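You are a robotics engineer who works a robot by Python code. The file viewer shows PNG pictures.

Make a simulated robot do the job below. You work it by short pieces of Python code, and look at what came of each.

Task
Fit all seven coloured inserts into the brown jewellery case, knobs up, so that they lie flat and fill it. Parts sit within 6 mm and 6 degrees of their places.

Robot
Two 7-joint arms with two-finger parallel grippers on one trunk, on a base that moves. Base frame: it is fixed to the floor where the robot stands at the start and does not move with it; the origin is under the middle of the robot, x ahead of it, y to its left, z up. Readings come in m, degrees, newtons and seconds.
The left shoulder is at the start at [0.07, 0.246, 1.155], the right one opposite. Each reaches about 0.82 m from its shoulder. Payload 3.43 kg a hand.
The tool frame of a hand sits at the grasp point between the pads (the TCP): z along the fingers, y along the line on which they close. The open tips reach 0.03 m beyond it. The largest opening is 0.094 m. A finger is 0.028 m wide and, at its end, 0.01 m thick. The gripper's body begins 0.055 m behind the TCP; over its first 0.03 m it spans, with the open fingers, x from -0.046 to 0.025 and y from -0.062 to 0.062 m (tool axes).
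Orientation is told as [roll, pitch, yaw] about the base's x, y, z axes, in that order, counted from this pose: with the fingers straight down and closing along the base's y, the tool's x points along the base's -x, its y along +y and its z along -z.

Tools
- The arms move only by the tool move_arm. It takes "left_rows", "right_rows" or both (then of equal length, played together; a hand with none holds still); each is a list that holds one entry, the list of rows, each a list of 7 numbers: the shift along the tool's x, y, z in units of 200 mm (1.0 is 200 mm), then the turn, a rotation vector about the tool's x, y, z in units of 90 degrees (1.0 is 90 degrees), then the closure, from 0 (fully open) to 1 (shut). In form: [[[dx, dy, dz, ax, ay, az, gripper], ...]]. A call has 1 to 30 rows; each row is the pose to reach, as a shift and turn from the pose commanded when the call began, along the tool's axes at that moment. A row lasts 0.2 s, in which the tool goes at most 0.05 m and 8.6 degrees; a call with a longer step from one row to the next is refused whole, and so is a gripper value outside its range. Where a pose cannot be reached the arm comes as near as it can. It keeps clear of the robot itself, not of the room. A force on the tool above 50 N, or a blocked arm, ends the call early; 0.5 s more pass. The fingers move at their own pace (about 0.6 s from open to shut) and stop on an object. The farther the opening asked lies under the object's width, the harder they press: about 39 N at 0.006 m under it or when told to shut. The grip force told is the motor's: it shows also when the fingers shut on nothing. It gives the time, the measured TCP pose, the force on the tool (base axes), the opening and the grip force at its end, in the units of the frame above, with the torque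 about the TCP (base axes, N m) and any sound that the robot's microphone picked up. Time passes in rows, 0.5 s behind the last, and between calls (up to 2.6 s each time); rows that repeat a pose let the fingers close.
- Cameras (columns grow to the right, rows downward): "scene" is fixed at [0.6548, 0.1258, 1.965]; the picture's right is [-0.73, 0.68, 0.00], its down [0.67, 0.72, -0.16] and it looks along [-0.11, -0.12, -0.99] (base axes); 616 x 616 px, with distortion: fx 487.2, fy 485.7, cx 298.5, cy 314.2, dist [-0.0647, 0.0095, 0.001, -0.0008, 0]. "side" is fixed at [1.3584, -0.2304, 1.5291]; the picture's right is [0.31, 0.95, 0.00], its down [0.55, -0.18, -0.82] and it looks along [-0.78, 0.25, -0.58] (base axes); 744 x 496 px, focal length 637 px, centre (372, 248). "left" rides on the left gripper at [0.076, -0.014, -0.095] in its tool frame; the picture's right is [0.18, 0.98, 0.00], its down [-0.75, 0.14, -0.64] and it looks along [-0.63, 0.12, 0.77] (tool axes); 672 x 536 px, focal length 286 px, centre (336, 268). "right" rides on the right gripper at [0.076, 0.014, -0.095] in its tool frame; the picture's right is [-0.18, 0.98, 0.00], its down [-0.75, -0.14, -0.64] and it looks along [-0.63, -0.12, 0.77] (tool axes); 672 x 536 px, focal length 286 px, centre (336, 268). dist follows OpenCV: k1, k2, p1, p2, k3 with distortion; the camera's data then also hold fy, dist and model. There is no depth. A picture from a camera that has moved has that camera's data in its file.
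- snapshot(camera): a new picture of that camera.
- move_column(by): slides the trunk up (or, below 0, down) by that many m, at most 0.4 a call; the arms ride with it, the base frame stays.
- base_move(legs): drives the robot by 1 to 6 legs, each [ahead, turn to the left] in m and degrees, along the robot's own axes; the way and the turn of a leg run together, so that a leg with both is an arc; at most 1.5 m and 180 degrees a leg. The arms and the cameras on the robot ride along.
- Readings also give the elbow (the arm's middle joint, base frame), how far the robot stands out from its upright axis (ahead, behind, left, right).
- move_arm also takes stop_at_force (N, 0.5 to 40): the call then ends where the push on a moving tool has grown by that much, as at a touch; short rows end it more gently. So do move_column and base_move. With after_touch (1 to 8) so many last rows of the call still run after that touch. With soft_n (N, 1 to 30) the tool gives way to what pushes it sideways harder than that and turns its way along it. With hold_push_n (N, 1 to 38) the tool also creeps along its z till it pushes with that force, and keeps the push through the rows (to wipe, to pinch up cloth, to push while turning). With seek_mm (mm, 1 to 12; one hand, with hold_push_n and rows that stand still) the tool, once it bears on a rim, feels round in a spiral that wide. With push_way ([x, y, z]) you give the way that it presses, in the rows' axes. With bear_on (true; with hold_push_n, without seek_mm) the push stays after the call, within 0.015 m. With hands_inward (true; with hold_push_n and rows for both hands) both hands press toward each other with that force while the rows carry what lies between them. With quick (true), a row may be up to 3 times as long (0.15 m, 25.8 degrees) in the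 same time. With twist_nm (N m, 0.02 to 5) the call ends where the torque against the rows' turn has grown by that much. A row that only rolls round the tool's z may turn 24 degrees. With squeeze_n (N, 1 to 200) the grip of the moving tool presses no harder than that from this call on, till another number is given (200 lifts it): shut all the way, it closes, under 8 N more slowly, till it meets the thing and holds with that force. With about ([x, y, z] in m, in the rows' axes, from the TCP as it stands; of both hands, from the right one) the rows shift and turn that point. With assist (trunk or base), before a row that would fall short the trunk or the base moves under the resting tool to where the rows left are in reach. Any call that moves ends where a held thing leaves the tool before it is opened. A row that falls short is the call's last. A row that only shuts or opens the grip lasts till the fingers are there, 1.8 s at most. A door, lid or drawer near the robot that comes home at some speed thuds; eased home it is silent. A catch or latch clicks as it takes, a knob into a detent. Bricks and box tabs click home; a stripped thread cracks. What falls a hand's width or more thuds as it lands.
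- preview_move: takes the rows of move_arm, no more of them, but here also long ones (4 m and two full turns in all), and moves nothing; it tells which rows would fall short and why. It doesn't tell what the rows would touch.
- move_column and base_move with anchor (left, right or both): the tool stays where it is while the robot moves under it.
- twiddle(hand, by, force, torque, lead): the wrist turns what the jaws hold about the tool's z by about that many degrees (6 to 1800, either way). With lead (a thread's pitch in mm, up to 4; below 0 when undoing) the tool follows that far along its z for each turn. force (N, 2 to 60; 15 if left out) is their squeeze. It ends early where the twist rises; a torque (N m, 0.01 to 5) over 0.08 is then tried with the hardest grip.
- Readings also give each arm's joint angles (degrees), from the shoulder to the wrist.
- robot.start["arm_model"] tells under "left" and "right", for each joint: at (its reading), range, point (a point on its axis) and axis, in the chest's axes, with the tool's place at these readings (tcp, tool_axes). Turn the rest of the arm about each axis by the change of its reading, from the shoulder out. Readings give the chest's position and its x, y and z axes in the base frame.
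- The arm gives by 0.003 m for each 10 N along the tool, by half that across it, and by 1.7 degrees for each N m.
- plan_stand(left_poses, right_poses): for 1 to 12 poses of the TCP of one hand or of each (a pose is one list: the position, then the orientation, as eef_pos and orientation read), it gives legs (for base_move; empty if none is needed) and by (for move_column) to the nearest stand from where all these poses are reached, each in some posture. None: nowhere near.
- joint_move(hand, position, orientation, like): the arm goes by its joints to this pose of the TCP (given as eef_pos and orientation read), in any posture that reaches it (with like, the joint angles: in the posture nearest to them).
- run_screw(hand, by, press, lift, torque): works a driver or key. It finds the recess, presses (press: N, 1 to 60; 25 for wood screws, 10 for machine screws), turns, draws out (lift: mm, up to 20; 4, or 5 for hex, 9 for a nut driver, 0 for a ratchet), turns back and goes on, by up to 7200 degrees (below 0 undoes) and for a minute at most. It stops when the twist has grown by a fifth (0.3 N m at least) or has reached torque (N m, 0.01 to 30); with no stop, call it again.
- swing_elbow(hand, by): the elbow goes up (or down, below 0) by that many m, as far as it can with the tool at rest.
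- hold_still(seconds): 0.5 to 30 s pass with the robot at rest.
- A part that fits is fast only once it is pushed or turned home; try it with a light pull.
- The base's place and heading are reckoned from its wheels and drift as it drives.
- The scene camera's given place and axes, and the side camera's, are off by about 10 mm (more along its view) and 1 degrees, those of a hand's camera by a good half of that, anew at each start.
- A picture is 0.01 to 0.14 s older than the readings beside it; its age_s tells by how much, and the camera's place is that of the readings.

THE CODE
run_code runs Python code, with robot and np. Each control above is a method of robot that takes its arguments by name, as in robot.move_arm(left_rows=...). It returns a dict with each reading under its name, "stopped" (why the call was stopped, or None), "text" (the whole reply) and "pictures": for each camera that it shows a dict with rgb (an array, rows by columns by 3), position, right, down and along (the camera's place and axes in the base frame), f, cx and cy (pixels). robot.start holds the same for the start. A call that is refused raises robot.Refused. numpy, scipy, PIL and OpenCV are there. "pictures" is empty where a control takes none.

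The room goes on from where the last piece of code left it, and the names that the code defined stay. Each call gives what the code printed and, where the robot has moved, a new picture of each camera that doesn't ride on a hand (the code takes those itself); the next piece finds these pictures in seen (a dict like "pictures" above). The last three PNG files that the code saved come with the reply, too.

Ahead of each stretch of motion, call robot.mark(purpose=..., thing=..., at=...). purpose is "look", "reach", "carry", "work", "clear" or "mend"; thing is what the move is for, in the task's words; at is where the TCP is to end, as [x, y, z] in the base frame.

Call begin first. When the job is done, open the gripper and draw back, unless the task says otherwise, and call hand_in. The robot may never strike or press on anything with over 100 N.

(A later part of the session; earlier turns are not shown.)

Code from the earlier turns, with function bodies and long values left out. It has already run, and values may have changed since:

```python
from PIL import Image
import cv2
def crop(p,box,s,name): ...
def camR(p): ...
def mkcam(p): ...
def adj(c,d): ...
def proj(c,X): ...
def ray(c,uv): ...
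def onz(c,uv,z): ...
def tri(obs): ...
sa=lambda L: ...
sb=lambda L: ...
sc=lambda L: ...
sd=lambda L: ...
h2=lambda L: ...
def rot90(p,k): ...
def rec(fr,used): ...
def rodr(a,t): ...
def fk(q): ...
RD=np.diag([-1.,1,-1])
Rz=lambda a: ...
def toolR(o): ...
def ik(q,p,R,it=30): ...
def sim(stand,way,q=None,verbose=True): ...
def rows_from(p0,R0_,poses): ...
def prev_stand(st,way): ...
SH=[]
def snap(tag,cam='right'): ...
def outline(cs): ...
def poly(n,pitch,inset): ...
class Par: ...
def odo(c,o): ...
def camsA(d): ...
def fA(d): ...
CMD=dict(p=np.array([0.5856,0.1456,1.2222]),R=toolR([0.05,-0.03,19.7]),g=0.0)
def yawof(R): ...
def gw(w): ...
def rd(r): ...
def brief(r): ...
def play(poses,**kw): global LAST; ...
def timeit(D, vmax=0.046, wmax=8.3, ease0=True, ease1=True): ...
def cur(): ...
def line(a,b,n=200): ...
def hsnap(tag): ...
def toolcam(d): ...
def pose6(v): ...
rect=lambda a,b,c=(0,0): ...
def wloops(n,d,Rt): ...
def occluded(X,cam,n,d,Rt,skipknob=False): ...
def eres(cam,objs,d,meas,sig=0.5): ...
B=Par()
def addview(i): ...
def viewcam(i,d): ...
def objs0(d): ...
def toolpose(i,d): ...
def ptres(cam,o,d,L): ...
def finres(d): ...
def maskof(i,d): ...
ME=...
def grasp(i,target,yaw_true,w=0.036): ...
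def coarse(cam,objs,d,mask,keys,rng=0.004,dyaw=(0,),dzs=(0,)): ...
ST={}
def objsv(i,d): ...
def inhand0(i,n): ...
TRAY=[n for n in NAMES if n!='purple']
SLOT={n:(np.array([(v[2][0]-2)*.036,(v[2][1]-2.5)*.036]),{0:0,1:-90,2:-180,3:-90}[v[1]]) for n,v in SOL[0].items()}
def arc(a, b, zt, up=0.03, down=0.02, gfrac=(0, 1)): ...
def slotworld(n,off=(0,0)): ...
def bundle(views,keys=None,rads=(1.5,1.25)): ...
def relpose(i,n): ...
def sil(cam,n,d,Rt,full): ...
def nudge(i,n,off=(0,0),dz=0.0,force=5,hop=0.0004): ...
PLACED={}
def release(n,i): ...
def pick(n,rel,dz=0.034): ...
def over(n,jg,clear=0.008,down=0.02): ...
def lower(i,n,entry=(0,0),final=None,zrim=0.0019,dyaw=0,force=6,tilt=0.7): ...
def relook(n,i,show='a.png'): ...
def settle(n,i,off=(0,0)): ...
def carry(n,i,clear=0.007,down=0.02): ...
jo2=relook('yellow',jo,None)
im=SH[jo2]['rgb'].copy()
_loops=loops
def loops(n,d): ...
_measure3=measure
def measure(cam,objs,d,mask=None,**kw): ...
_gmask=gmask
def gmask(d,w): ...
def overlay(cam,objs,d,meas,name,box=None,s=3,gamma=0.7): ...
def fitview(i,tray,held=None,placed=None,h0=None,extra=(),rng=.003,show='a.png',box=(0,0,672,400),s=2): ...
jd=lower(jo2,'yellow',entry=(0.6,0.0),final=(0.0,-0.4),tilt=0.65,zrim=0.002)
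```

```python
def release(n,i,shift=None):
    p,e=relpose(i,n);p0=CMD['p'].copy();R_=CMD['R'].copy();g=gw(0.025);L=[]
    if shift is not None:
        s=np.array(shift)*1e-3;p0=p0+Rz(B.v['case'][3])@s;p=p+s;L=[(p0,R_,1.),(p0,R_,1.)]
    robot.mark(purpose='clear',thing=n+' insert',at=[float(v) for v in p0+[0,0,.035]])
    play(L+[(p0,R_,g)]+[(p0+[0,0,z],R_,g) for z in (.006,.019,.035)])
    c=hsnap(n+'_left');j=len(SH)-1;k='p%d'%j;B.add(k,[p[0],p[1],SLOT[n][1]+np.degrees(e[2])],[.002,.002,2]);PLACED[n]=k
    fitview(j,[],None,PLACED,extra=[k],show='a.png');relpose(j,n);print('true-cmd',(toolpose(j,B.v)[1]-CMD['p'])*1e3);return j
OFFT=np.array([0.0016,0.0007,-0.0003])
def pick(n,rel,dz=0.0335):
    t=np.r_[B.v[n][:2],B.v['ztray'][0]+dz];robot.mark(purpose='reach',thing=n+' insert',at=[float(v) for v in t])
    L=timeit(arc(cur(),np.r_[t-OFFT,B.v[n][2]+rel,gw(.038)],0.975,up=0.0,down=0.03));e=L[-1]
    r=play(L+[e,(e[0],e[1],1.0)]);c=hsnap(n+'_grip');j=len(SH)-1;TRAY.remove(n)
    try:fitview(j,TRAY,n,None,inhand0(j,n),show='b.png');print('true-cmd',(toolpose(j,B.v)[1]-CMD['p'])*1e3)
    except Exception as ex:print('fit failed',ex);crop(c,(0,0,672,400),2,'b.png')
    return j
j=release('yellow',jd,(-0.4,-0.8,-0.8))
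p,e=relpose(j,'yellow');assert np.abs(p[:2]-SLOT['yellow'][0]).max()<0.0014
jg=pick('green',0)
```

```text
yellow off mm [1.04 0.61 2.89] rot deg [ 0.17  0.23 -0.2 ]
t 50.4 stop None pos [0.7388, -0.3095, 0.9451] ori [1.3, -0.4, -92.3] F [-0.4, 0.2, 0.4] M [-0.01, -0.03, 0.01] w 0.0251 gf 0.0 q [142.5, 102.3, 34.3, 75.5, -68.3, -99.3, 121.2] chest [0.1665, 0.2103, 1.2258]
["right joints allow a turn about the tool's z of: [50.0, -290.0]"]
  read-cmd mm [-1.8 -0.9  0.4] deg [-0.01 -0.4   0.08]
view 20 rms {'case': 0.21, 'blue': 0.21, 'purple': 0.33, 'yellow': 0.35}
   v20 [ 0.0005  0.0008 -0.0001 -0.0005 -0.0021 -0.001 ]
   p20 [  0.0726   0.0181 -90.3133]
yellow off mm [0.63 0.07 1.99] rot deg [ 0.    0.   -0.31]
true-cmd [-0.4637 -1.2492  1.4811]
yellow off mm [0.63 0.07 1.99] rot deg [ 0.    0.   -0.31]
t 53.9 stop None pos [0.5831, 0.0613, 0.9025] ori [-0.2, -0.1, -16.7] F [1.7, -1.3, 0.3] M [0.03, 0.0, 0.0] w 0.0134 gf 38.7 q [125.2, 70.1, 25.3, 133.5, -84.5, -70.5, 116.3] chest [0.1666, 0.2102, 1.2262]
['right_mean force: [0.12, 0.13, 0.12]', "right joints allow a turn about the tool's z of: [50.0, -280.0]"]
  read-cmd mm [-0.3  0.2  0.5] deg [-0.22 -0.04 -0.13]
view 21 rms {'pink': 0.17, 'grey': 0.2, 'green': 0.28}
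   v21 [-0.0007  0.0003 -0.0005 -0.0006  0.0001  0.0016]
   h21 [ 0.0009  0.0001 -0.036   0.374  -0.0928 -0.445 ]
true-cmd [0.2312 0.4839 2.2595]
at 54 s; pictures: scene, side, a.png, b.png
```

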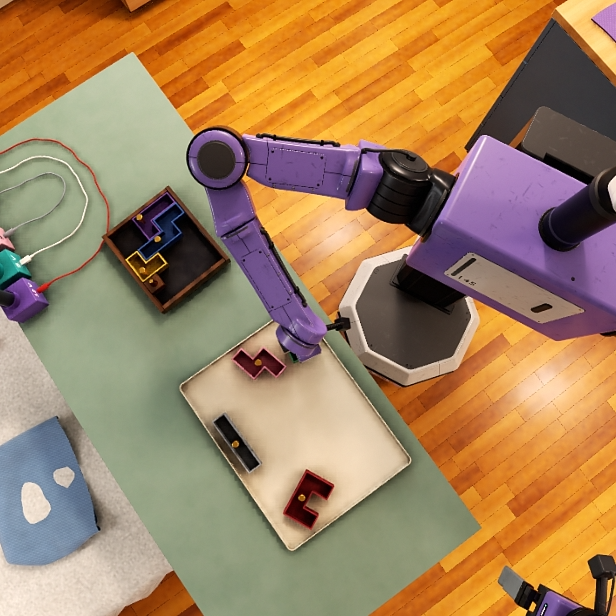

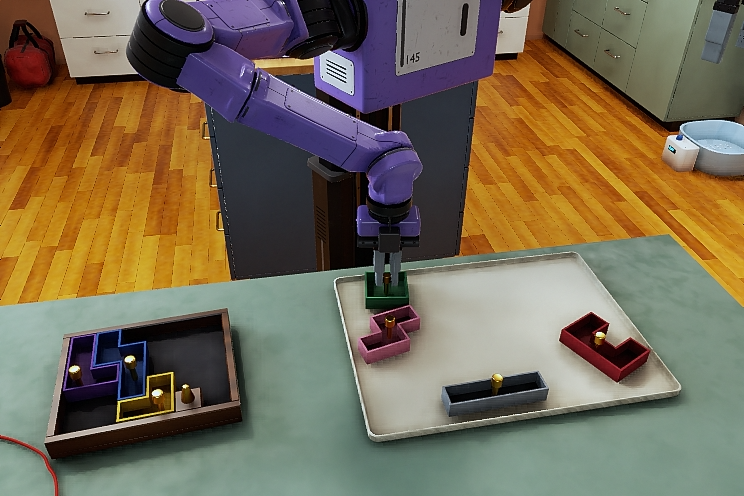

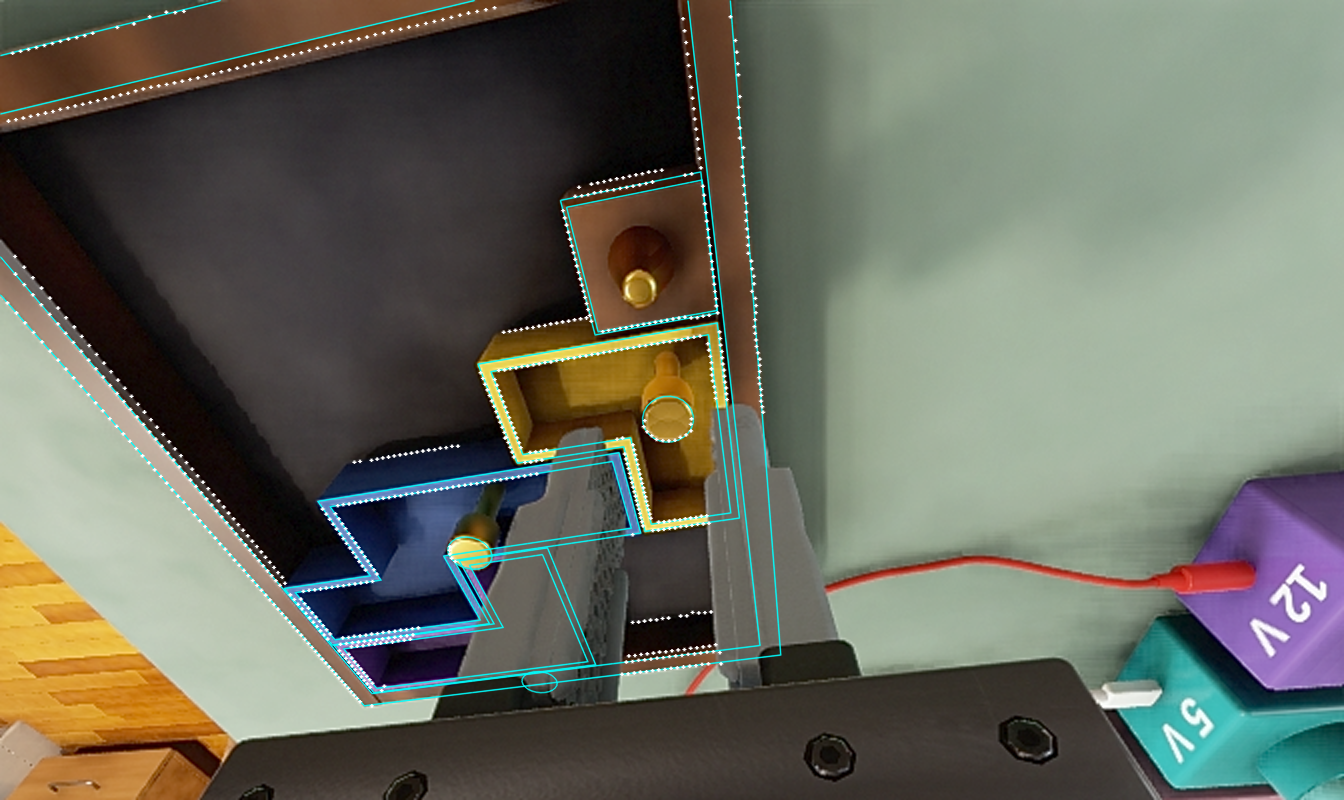

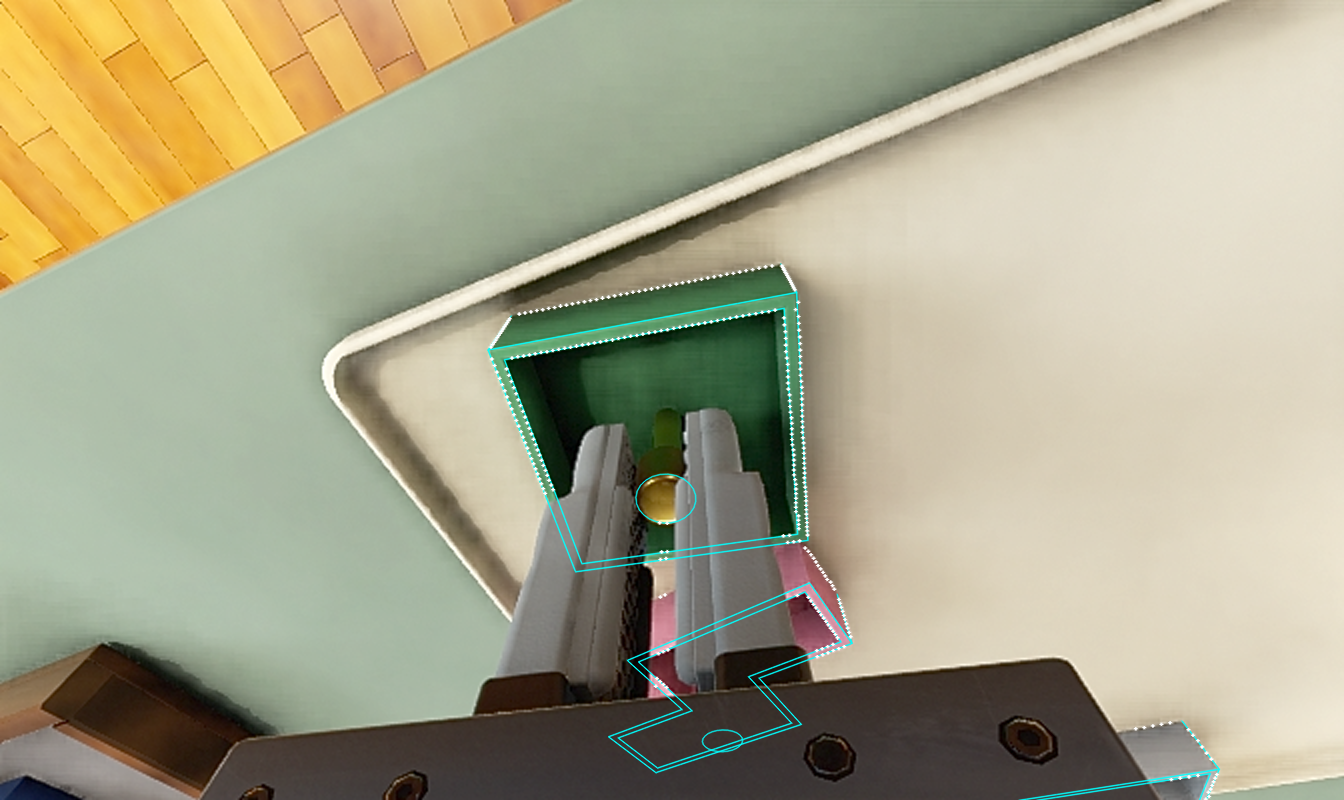

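```python
OFFC=np.array([-0.0005,-0.0005,0.0005])
jo=over('green',jg,clear=0.0065,down=0.018)
def allrel(j):
    # each placed insert fitted anew in this view
    P2={}
    for n,k in PLACED.items():
        k2='p%d%s'%(j,n);B.add(k2,B.v[k],[.0005,.0005,.4]);P2[n]=k2
    held=ST[j][1]
    fitview(j,[],held,P2,B.v.get('h%d'%j),extra=list(P2.values()),show=None);PLACED.update(P2)
    for n in list(P2)+([held] if held else []):relpose(j,n)
allrel(jo)
```

```text
t 58.1 stop None pos [0.7176, -0.3964, 0.9416] ori [0.2, -0.2, -3.6] F [0.7, -0.6, -0.8] M [0.02, 0.02, -0.01] w 0.0134 gf 38.8 q [150.1, 102.3, 29.8, 58.1, -67.3, -100.7, 16.8] chest [0.1667, 0.2099, 1.2253]
["right joints allow a turn about the tool's z of: [150.0, -190.0]"]
  read-cmd mm [-1.7  0.8  1. ] deg [ 0.19 -0.21 -0.4 ]
view 22 rms {'case': 0.22, 'blue': 0.31, 'green': 0.26, 'yellow': 0.3, 'purple': 0.34}
   v22 [ 0.0003  0.0002 -0.0007  0.0013 -0.0011 -0.0006]
   h22 [ 0.001  -0.     -0.036   0.3515 -0.1692 -0.3268]
green off mm [ 0.45 -0.04 30.87] rot deg [ 0.04 -0.42 -0.52]
true-cmd [-0.8884  0.0225  0.8954]
view 22 rms {'case': 0.16, 'blue': 0.3, 'green': 0.26, 'yellow': 0.23, 'purple': 0.17}
   v22 [ 0.0004  0.0002 -0.0006  0.0011 -0.0008 -0.    ]
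   p22purple [  0.0007  -0.0898 -90.0795]
   p22blue [   0.       -0.0185 -179.8333]
   p22yellow [  0.0728   0.0183 -90.2179]
   h22 [ 0.001  -0.     -0.036   0.3515 -0.1693 -0.3268]
purple off mm [0.68 0.17 1.99] rot deg [ 0.    0.   -0.08]
blue off mm [ 0.01 -0.52  1.99] rot deg [0.   0.   0.17]
yellow off mm [0.81 0.28 1.99] rot deg [ 0.    0.   -0.22]
green off mm [ 0.53 -0.06 31.04] rot deg [ 0.03 -0.41 -0.48]
at 58 s; pictures: scene, side, a.png
```

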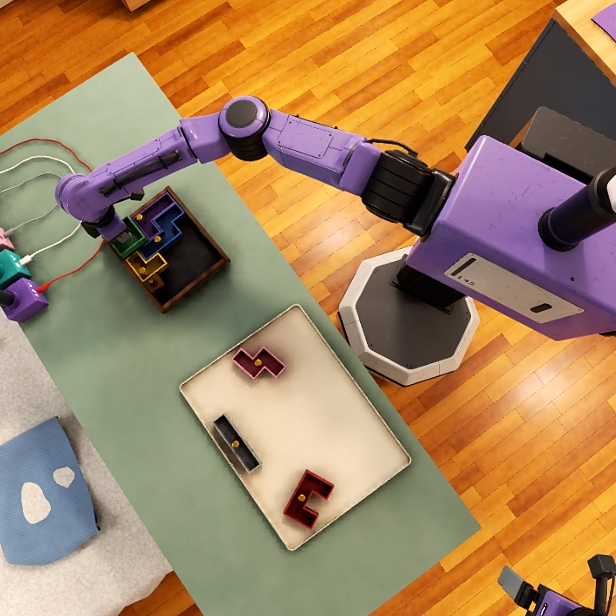

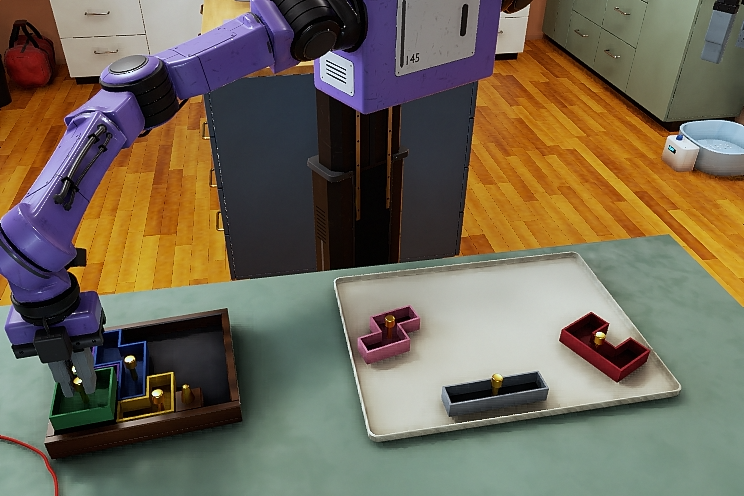

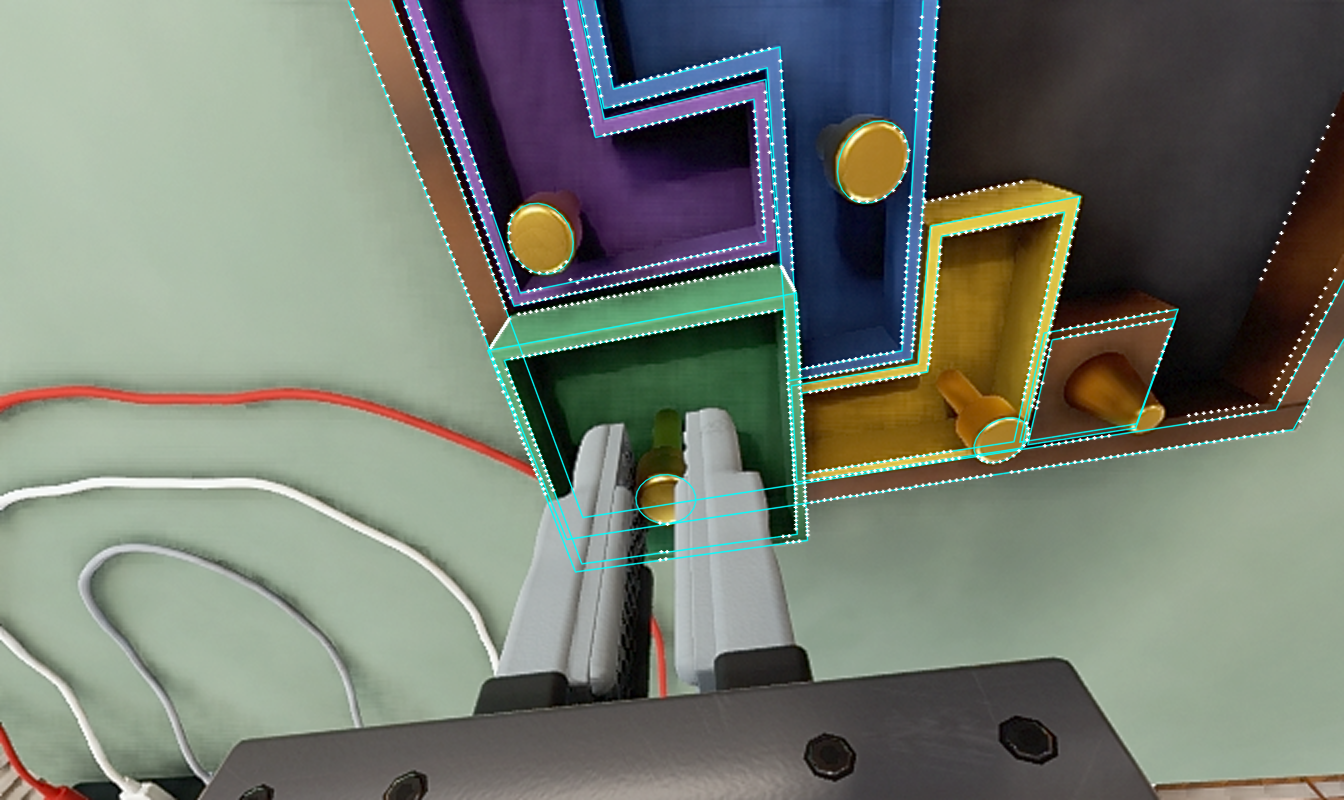

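```python
jd=lower(jo,'green',entry=(0.3,-0.8),final=(-0.5,-0.7),tilt=0.5,zrim=0.0012,dyaw=-0.1)
```

```text
green off mm [ 0.53 -0.06 31.04] rot deg [ 0.03 -0.41 -0.48]
t 60.2 stop None pos [0.7167, -0.3971, 0.9116] ori [-0.1, -0.1, -3.0] F [0.4, -0.4, 3.6] M [-0.05, 0.0, 0.03] w 0.0134 gf 38.6 q [150.7, 99.2, 18.5, 55.6, -63.4, -91.0, 11.6] chest [0.1655, 0.2106, 1.2265]
["right joints allow a turn about the tool's z of: [160.0, -180.0]"]
  read-cmd mm [-1.7  0.7  0.8] deg [-0.1  -0.3  -0.19]
view 23 rms {'case': 0.13, 'blue': 0.38, 'green': 0.38, 'yellow': 0.24, 'purple': 0.22}
   v23 [ 0.0004  0.0005 -0.0003  0.0018  0.0004  0.0009]
   h23 [ 0.0008 -0.0001 -0.0354  0.7877  1.2311 -0.1592]
green off mm [-0.4   0.57  2.49] rot deg [ 1.22 -0.21  0.51]
true-cmd [-0.4763  1.4896  1.7248]
at 60 s; pictures: scene, side, a.png
```

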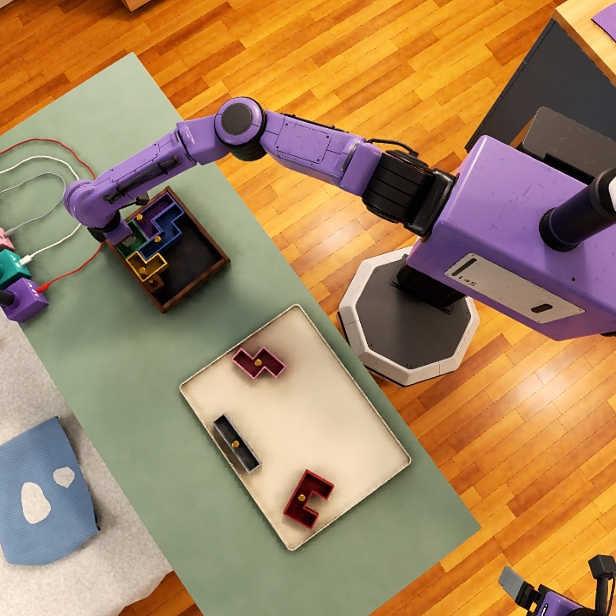

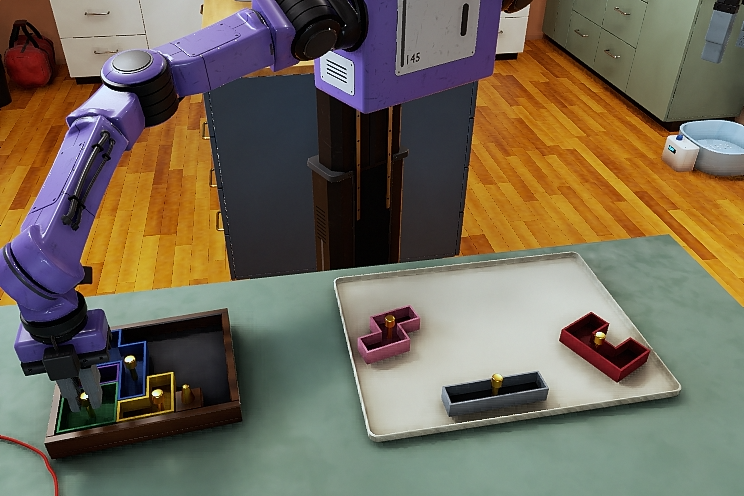

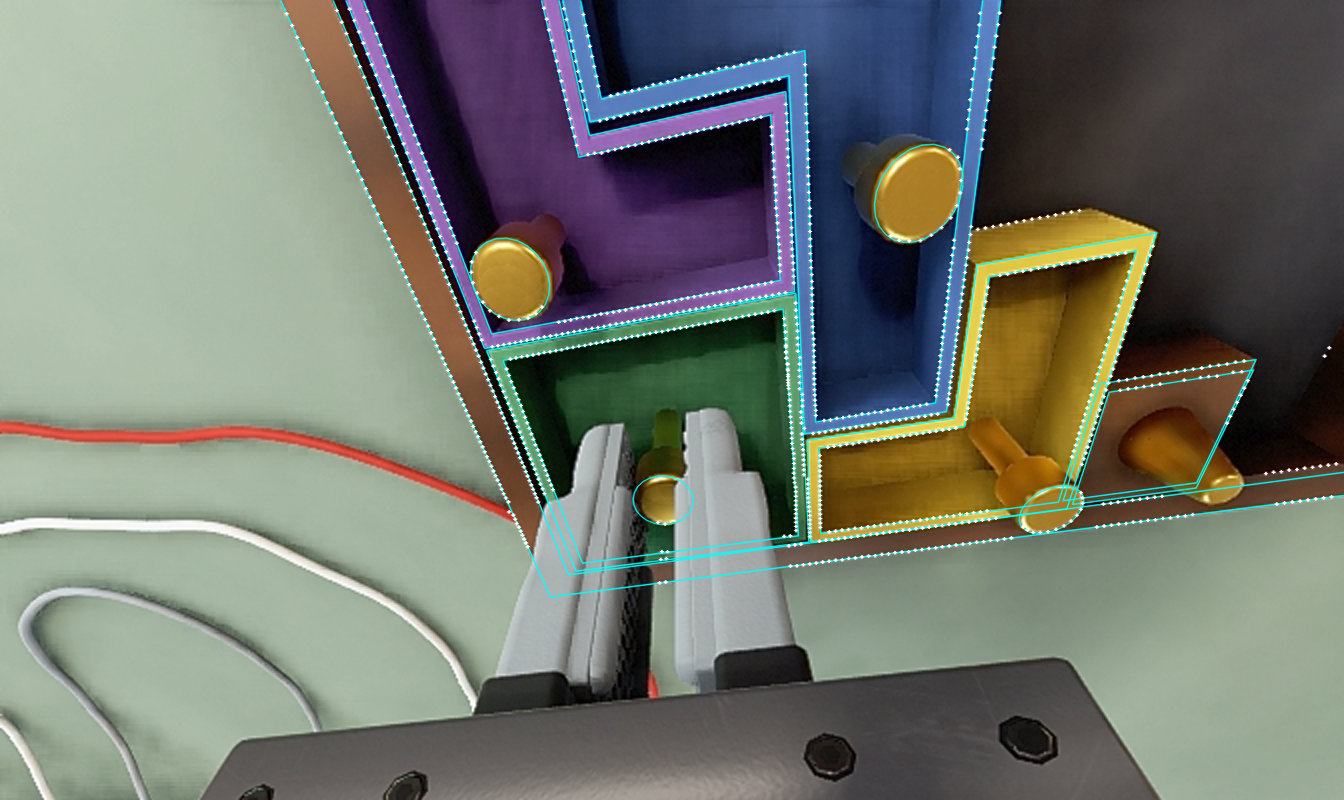

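```python
j=release('green',jd)
p,e=relpose(j,'green');assert np.abs(p[:2]-SLOT['green'][0]).max()<0.0016
OFFT=np.array([0.001,0.0004,0.0])
jg=pick('pink',90,dz=0.034)
```

```text
green off mm [-0.4   0.57  2.49] rot deg [ 1.22 -0.21  0.51]
t 61.8 stop None pos [0.7157, -0.3985, 0.9437] ori [-0.1, -0.2, -3.0] F [-0.2, 0.1, -0.1] M [0.02, 0.0, 0.05] w 0.0253 gf 0.1 q [144.9, 101.7, 33.8, 58.8, -66.3, -100.2, 16.3] chest [0.167, 0.2109, 1.2259]
["right joints allow a turn about the tool's z of: [150.0, -190.0]"]
  read-cmd mm [-2.7 -0.7 -2.1] deg [-0.11 -0.4  -0.19]
view 24 rms {'case': 0.16, 'blue': 0.35, 'green': 0.21, 'yellow': 0.24, 'purple': 0.21}
   v24 [-0.0001  0.0007 -0.001   0.0014 -0.0002 -0.0011]
   p24 [ 0.0538 -0.0715  0.0423]
green off mm [-0.24  0.49  1.99] rot deg [0.   0.   0.04]
true-cmd [-2.237  -0.6095  0.0628]
green off mm [-0.24  0.49  1.99] rot deg [0.   0.   0.04]
t 66.1 stop None pos [0.6856, 0.0322, 0.9001] ori [-0.1, 0.2, 96.7] F [0.1, -0.3, 0.6] M [0.0, 0.0, -0.02] w 0.0137 gf 38.8 q [121.8, 64.8, 29.1, 113.1, -71.9, -65.9, -17.7] chest [0.1677, 0.2098, 1.2287]
['right_mean force: [0.18, 0.12, -0.21]', "right joints allow a turn about the tool's z of: [300.0, -150.0]"]
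  read-cmd mm [ 0.   1.3 -2.1] deg [-0.19 -0.12  0.1 ]
view 25 rms {'pink': 0.21, 'grey': 0.21}
   v25 [-0.0012  0.0004  0.0003  0.001   0.0019  0.001 ]
   h25 [ -0.0006  -0.      -0.0332 -90.0277  -0.1585   0.3086]
true-cmd [ 0.4798  0.8822 -0.0507]
at 66 s; pictures: scene, side, a.png, b.png
```

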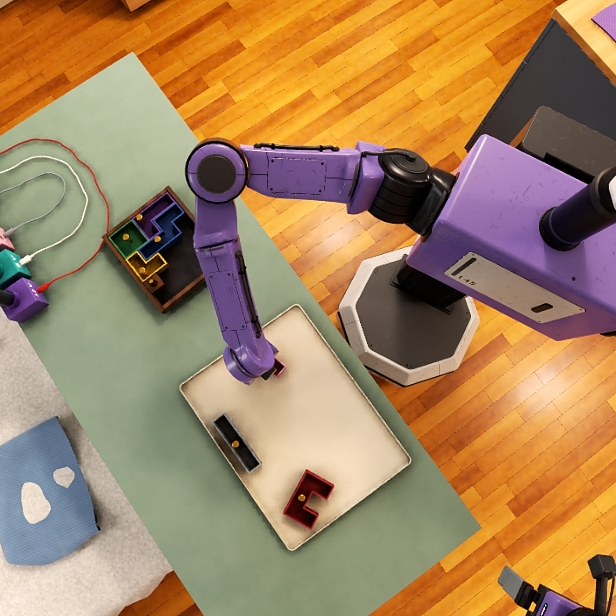

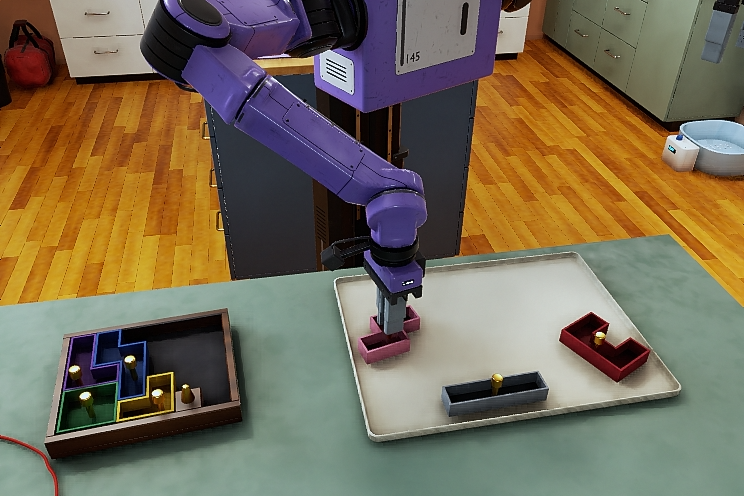

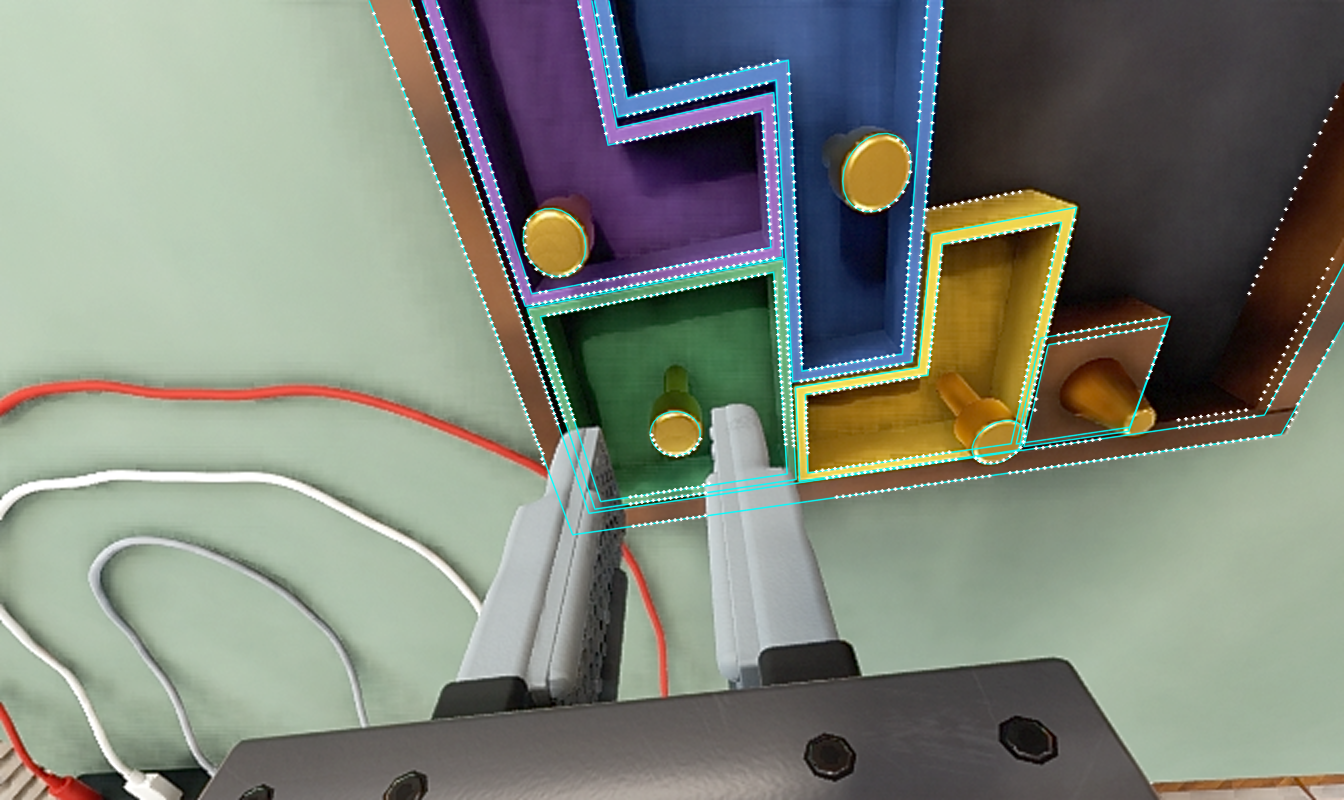

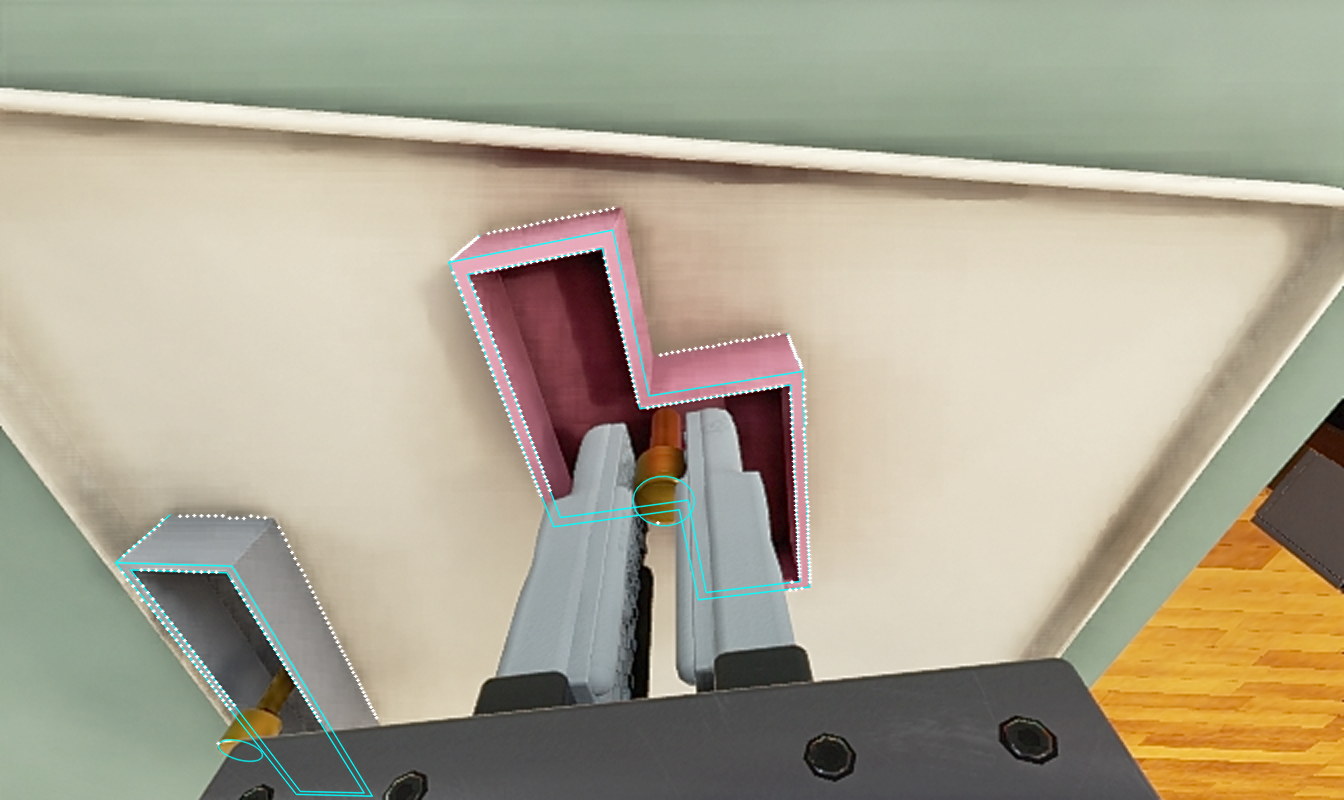

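```python
jo=over('pink',jg,clear=0.0065,down=0.021)
allrel(jo)
```

```text
t 70.1 stop None pos [0.7073, -0.2519, 0.9362] ori [0.0, -0.2, -2.9] F [0.0, 0.1, -0.8] M [-0.02, -0.01, 0.0] w 0.0137 gf 39.1 q [142.7, 112.3, 38.5, 92.2, -72.7, -108.8, 45.7] chest [0.1669, 0.211, 1.2261]
["right joints allow a turn about the tool's z of: [130.0, -220.0]"]
  read-cmd mm [-1.6 -0.5 -1.6] deg [-0.01 -0.2  -0.1 ]
view 26 rms {'case': 0.34, 'blue': 0.31, 'green': 0.28, 'yellow': 0.28, 'pink': 0.25, 'purple': 0.33}
   v26 [ 0.0001  0.0004 -0.0003  0.0002  0.0017 -0.0006]
   h26 [ -0.0008   0.      -0.033  -90.0201  -0.2231   0.3263]
pink off mm [-0.19  2.02 30.25] rot deg [0.28 0.13 0.02]
true-cmd [-0.0327  1.0973  0.0181]
view 26 rms {'case': 0.32, 'blue': 0.3, 'green': 0.14, 'yellow': 0.26, 'pink': 0.25, 'purple': 0.26}
   v26 [ 0.      0.0004 -0.0004  0.001   0.0013  0.0004]
   p26purple [  0.0007  -0.0894 -90.0353]
   p26blue [   0.0001   -0.0184 -179.7752]
   p26yellow [  0.0728   0.0184 -90.0685]
   p26green [ 0.0538 -0.071   0.0907]
   h26 [ -0.0008   0.      -0.033  -90.0201  -0.2229   0.3263]
purple off mm [0.73 0.64 1.99] rot deg [ 0.    0.   -0.04]
blue off mm [ 0.06 -0.44  1.99] rot deg [0.   0.   0.22]
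yellow off mm [0.84 0.43 1.99] rot deg [ 0.    0.   -0.07]
green off mm [-0.17  1.01  1.99] rot deg [0.   0.   0.09]
pink off mm [-0.23  2.05 30.22] rot deg [0.33 0.11 0.08]
at 70 s; pictures: scene, side, a.png
```

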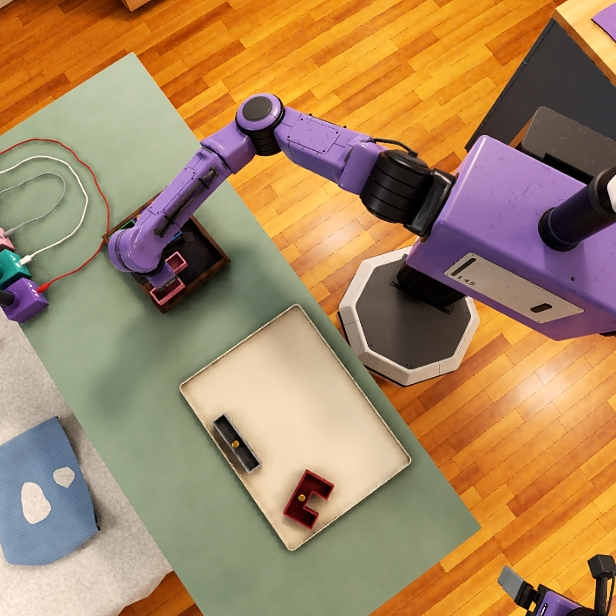

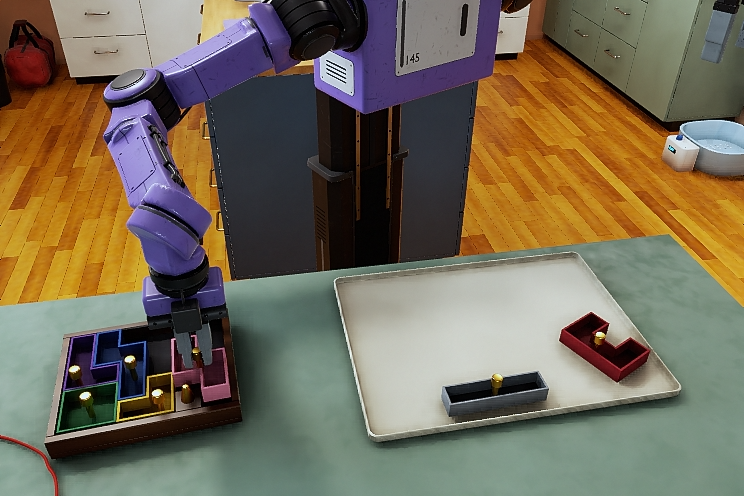

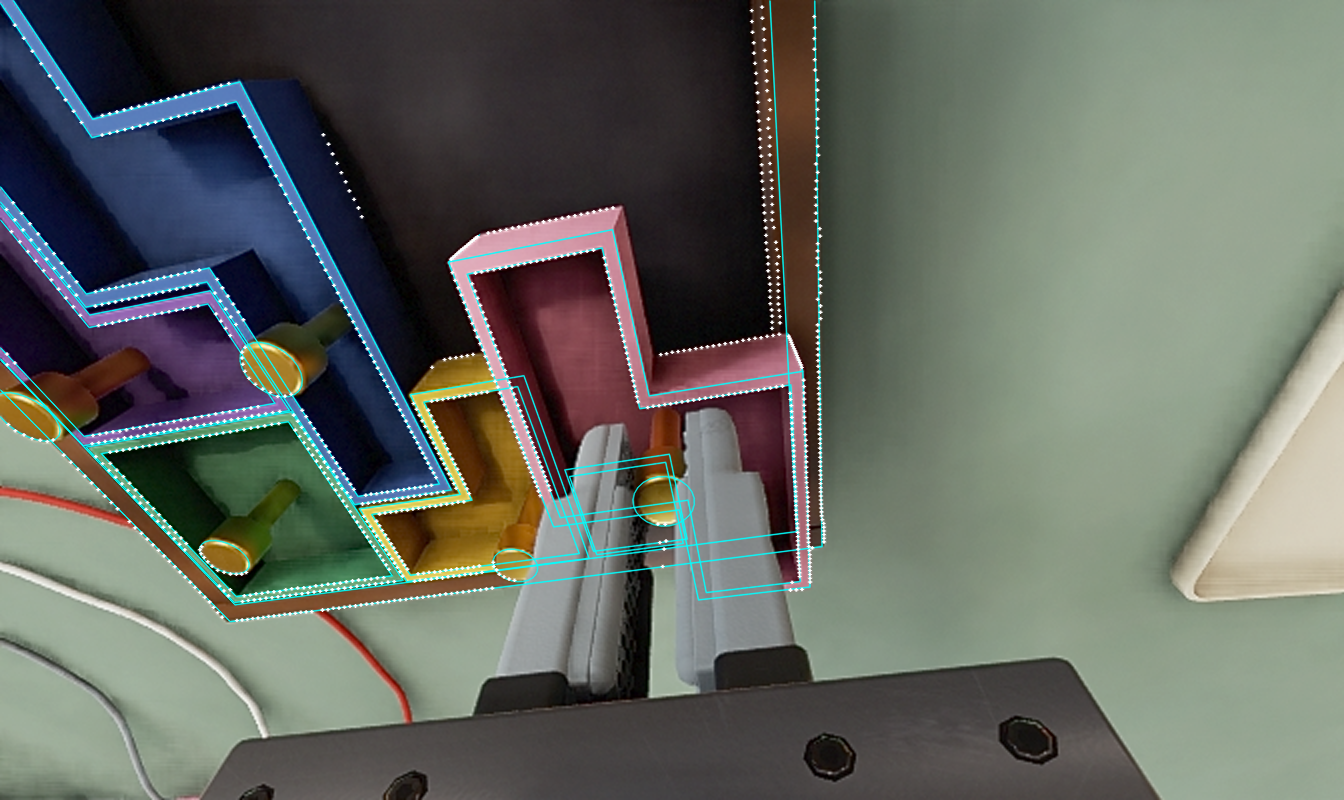

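```python
jd=lower(jo,'pink',entry=(-0.6,0.2),final=(-0.1,-0.4),tilt=0.0,zrim=0.0014)
```

```text
pink off mm [-0.23  2.05 30.22] rot deg [0.33 0.11 0.08]
t 72.1 stop None pos [0.7087, -0.2538, 0.9098] ori [0.1, -0.2, -2.8] F [0.0, 2.3, 0.1] M [0.02, 0.07, 0.0] w 0.0137 gf 39.0 q [145.3, 112.9, 33.0, 89.6, -76.1, -103.9, 42.1] chest [0.1669, 0.2113, 1.2263]
["right joints allow a turn about the tool's z of: [130.0, -210.0]"]
  read-cmd mm [-0.2  0.1  0.8] deg [ 0.09 -0.2   0.07]
view 27 rms {'case': 0.33, 'blue': 0.33, 'green': 0.21, 'yellow': 0.53, 'pink': 0.25, 'purple': 0.31}
   v27 [ 0.0001  0.0005 -0.001  -0.0019 -0.      0.0018]
   h27 [ -0.0007  -0.      -0.0331 -89.9843  -0.1257   0.2555]
pink off mm [ 0.5  -1.24  2.13] rot deg [0.24 0.03 0.22]
true-cmd [0.4242 0.2617 0.769 ]
at 72 s; pictures: scene, side, a.png
```

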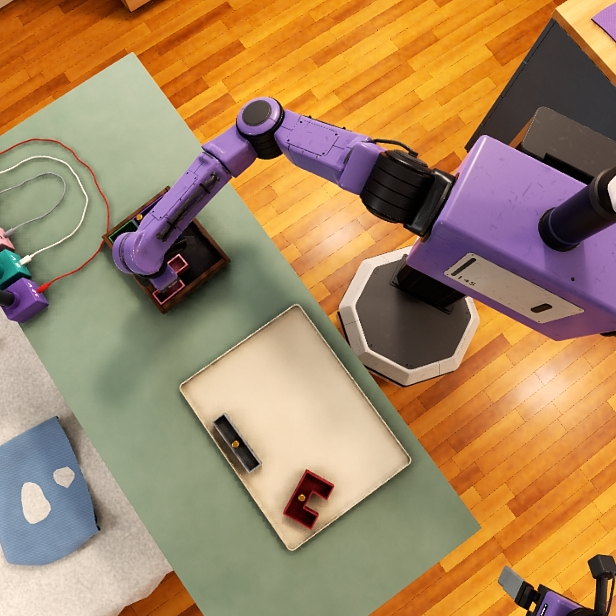

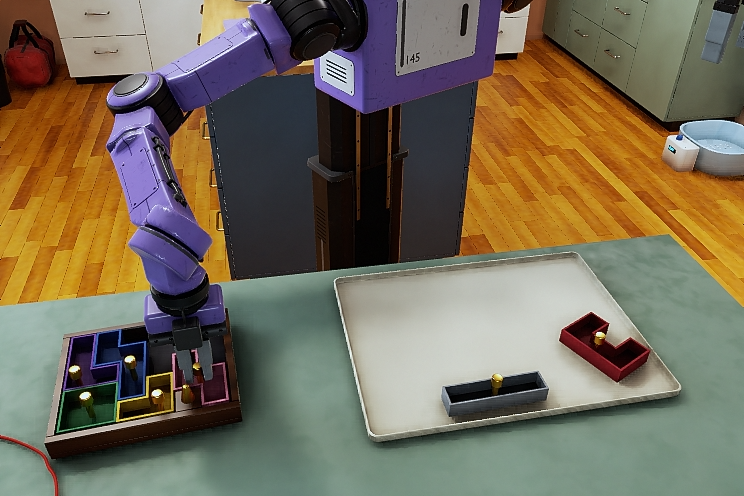

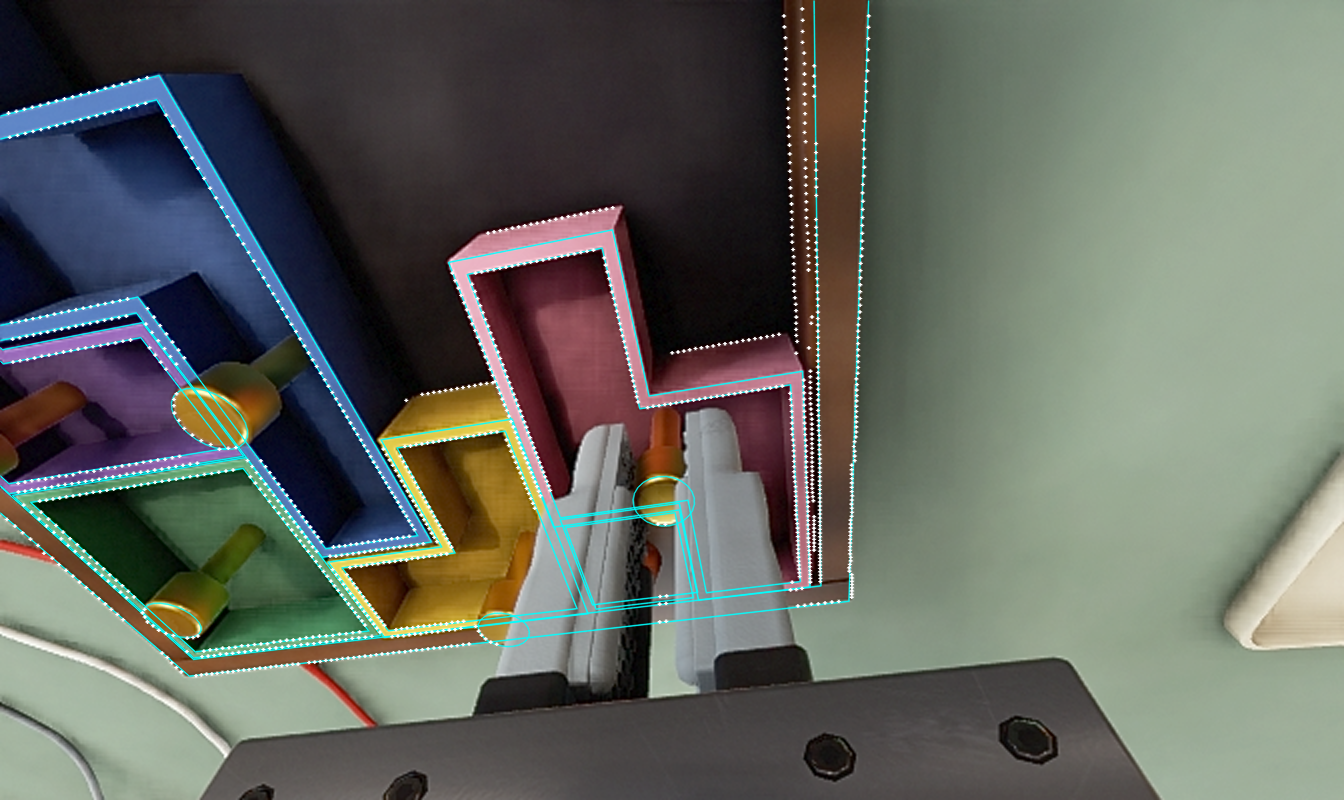

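```python
jd=settle('pink',jd,(0.5,0.05));allrel(jd)
```

```text
pink off mm [ 0.5  -1.24  2.13] rot deg [0.24 0.03 0.22]
pink off mm [ 0.5  -1.24  2.13] rot deg [0.24 0.03 0.22]
t 72.9 stop None pos [0.7092, -0.2539, 0.9101] ori [0.0, -0.2, -3.1] F [0.5, 0.4, -0.8] M [-0.03, -0.02, -0.04] w 0.0137 gf 38.9 q [145.1, 112.8, 33.1, 89.8, -76.0, -103.9, 43.0] chest [0.167, 0.2109, 1.2263]
["right joints allow a turn about the tool's z of: [130.0, -220.0]"]
  read-cmd mm [ 0.3 -1.3  1.2] deg [-0.01 -0.2  -0.01]
view 28 rms {'case': 0.33, 'blue': 0.34, 'green': 0.21, 'yellow': 0.53, 'pink': 0.24, 'purple': 0.28}
   v28 [-0.0001  0.0012  0.0001 -0.001   0.0007 -0.0001]
   h28 [ -0.0007  -0.      -0.0331 -89.9541  -0.2042   0.416 ]
pink off mm [ 0.51 -0.35  2.39] rot deg [ 0.35  0.13 -0.3 ]
true-cmd [ 0.4237 -0.1146  1.2018]
view 28 rms {'case': 0.29, 'blue': 0.32, 'green': 0.15, 'yellow': 0.25, 'pink': 0.24, 'purple': 0.26}
   v28 [ 0.      0.001   0.0003  0.0006 -0.0013 -0.0009]
   p28purple [  0.0007  -0.0891 -90.0366]
   p28blue [   0.0002   -0.0183 -179.8596]
   p28yellow [  0.0728   0.0181 -89.779 ]
   p28green [ 0.0538 -0.0708  0.0262]
   h28 [ -0.0007  -0.      -0.0331 -89.9541  -0.2042   0.416 ]
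purple off mm [0.74 0.88 1.99] rot deg [ 0.    0.   -0.04]
blue off mm [ 0.19 -0.35  1.99] rot deg [0.   0.   0.14]
yellow off mm [0.83 0.05 1.99] rot deg [0.   0.   0.22]
green off mm [-0.2   1.15  1.99] rot deg [0.   0.   0.03]
pink off mm [ 0.67 -0.45  2.51] rot deg [ 0.45  0.01 -0.34]
at 73 s; pictures: scene, side, a.png
```

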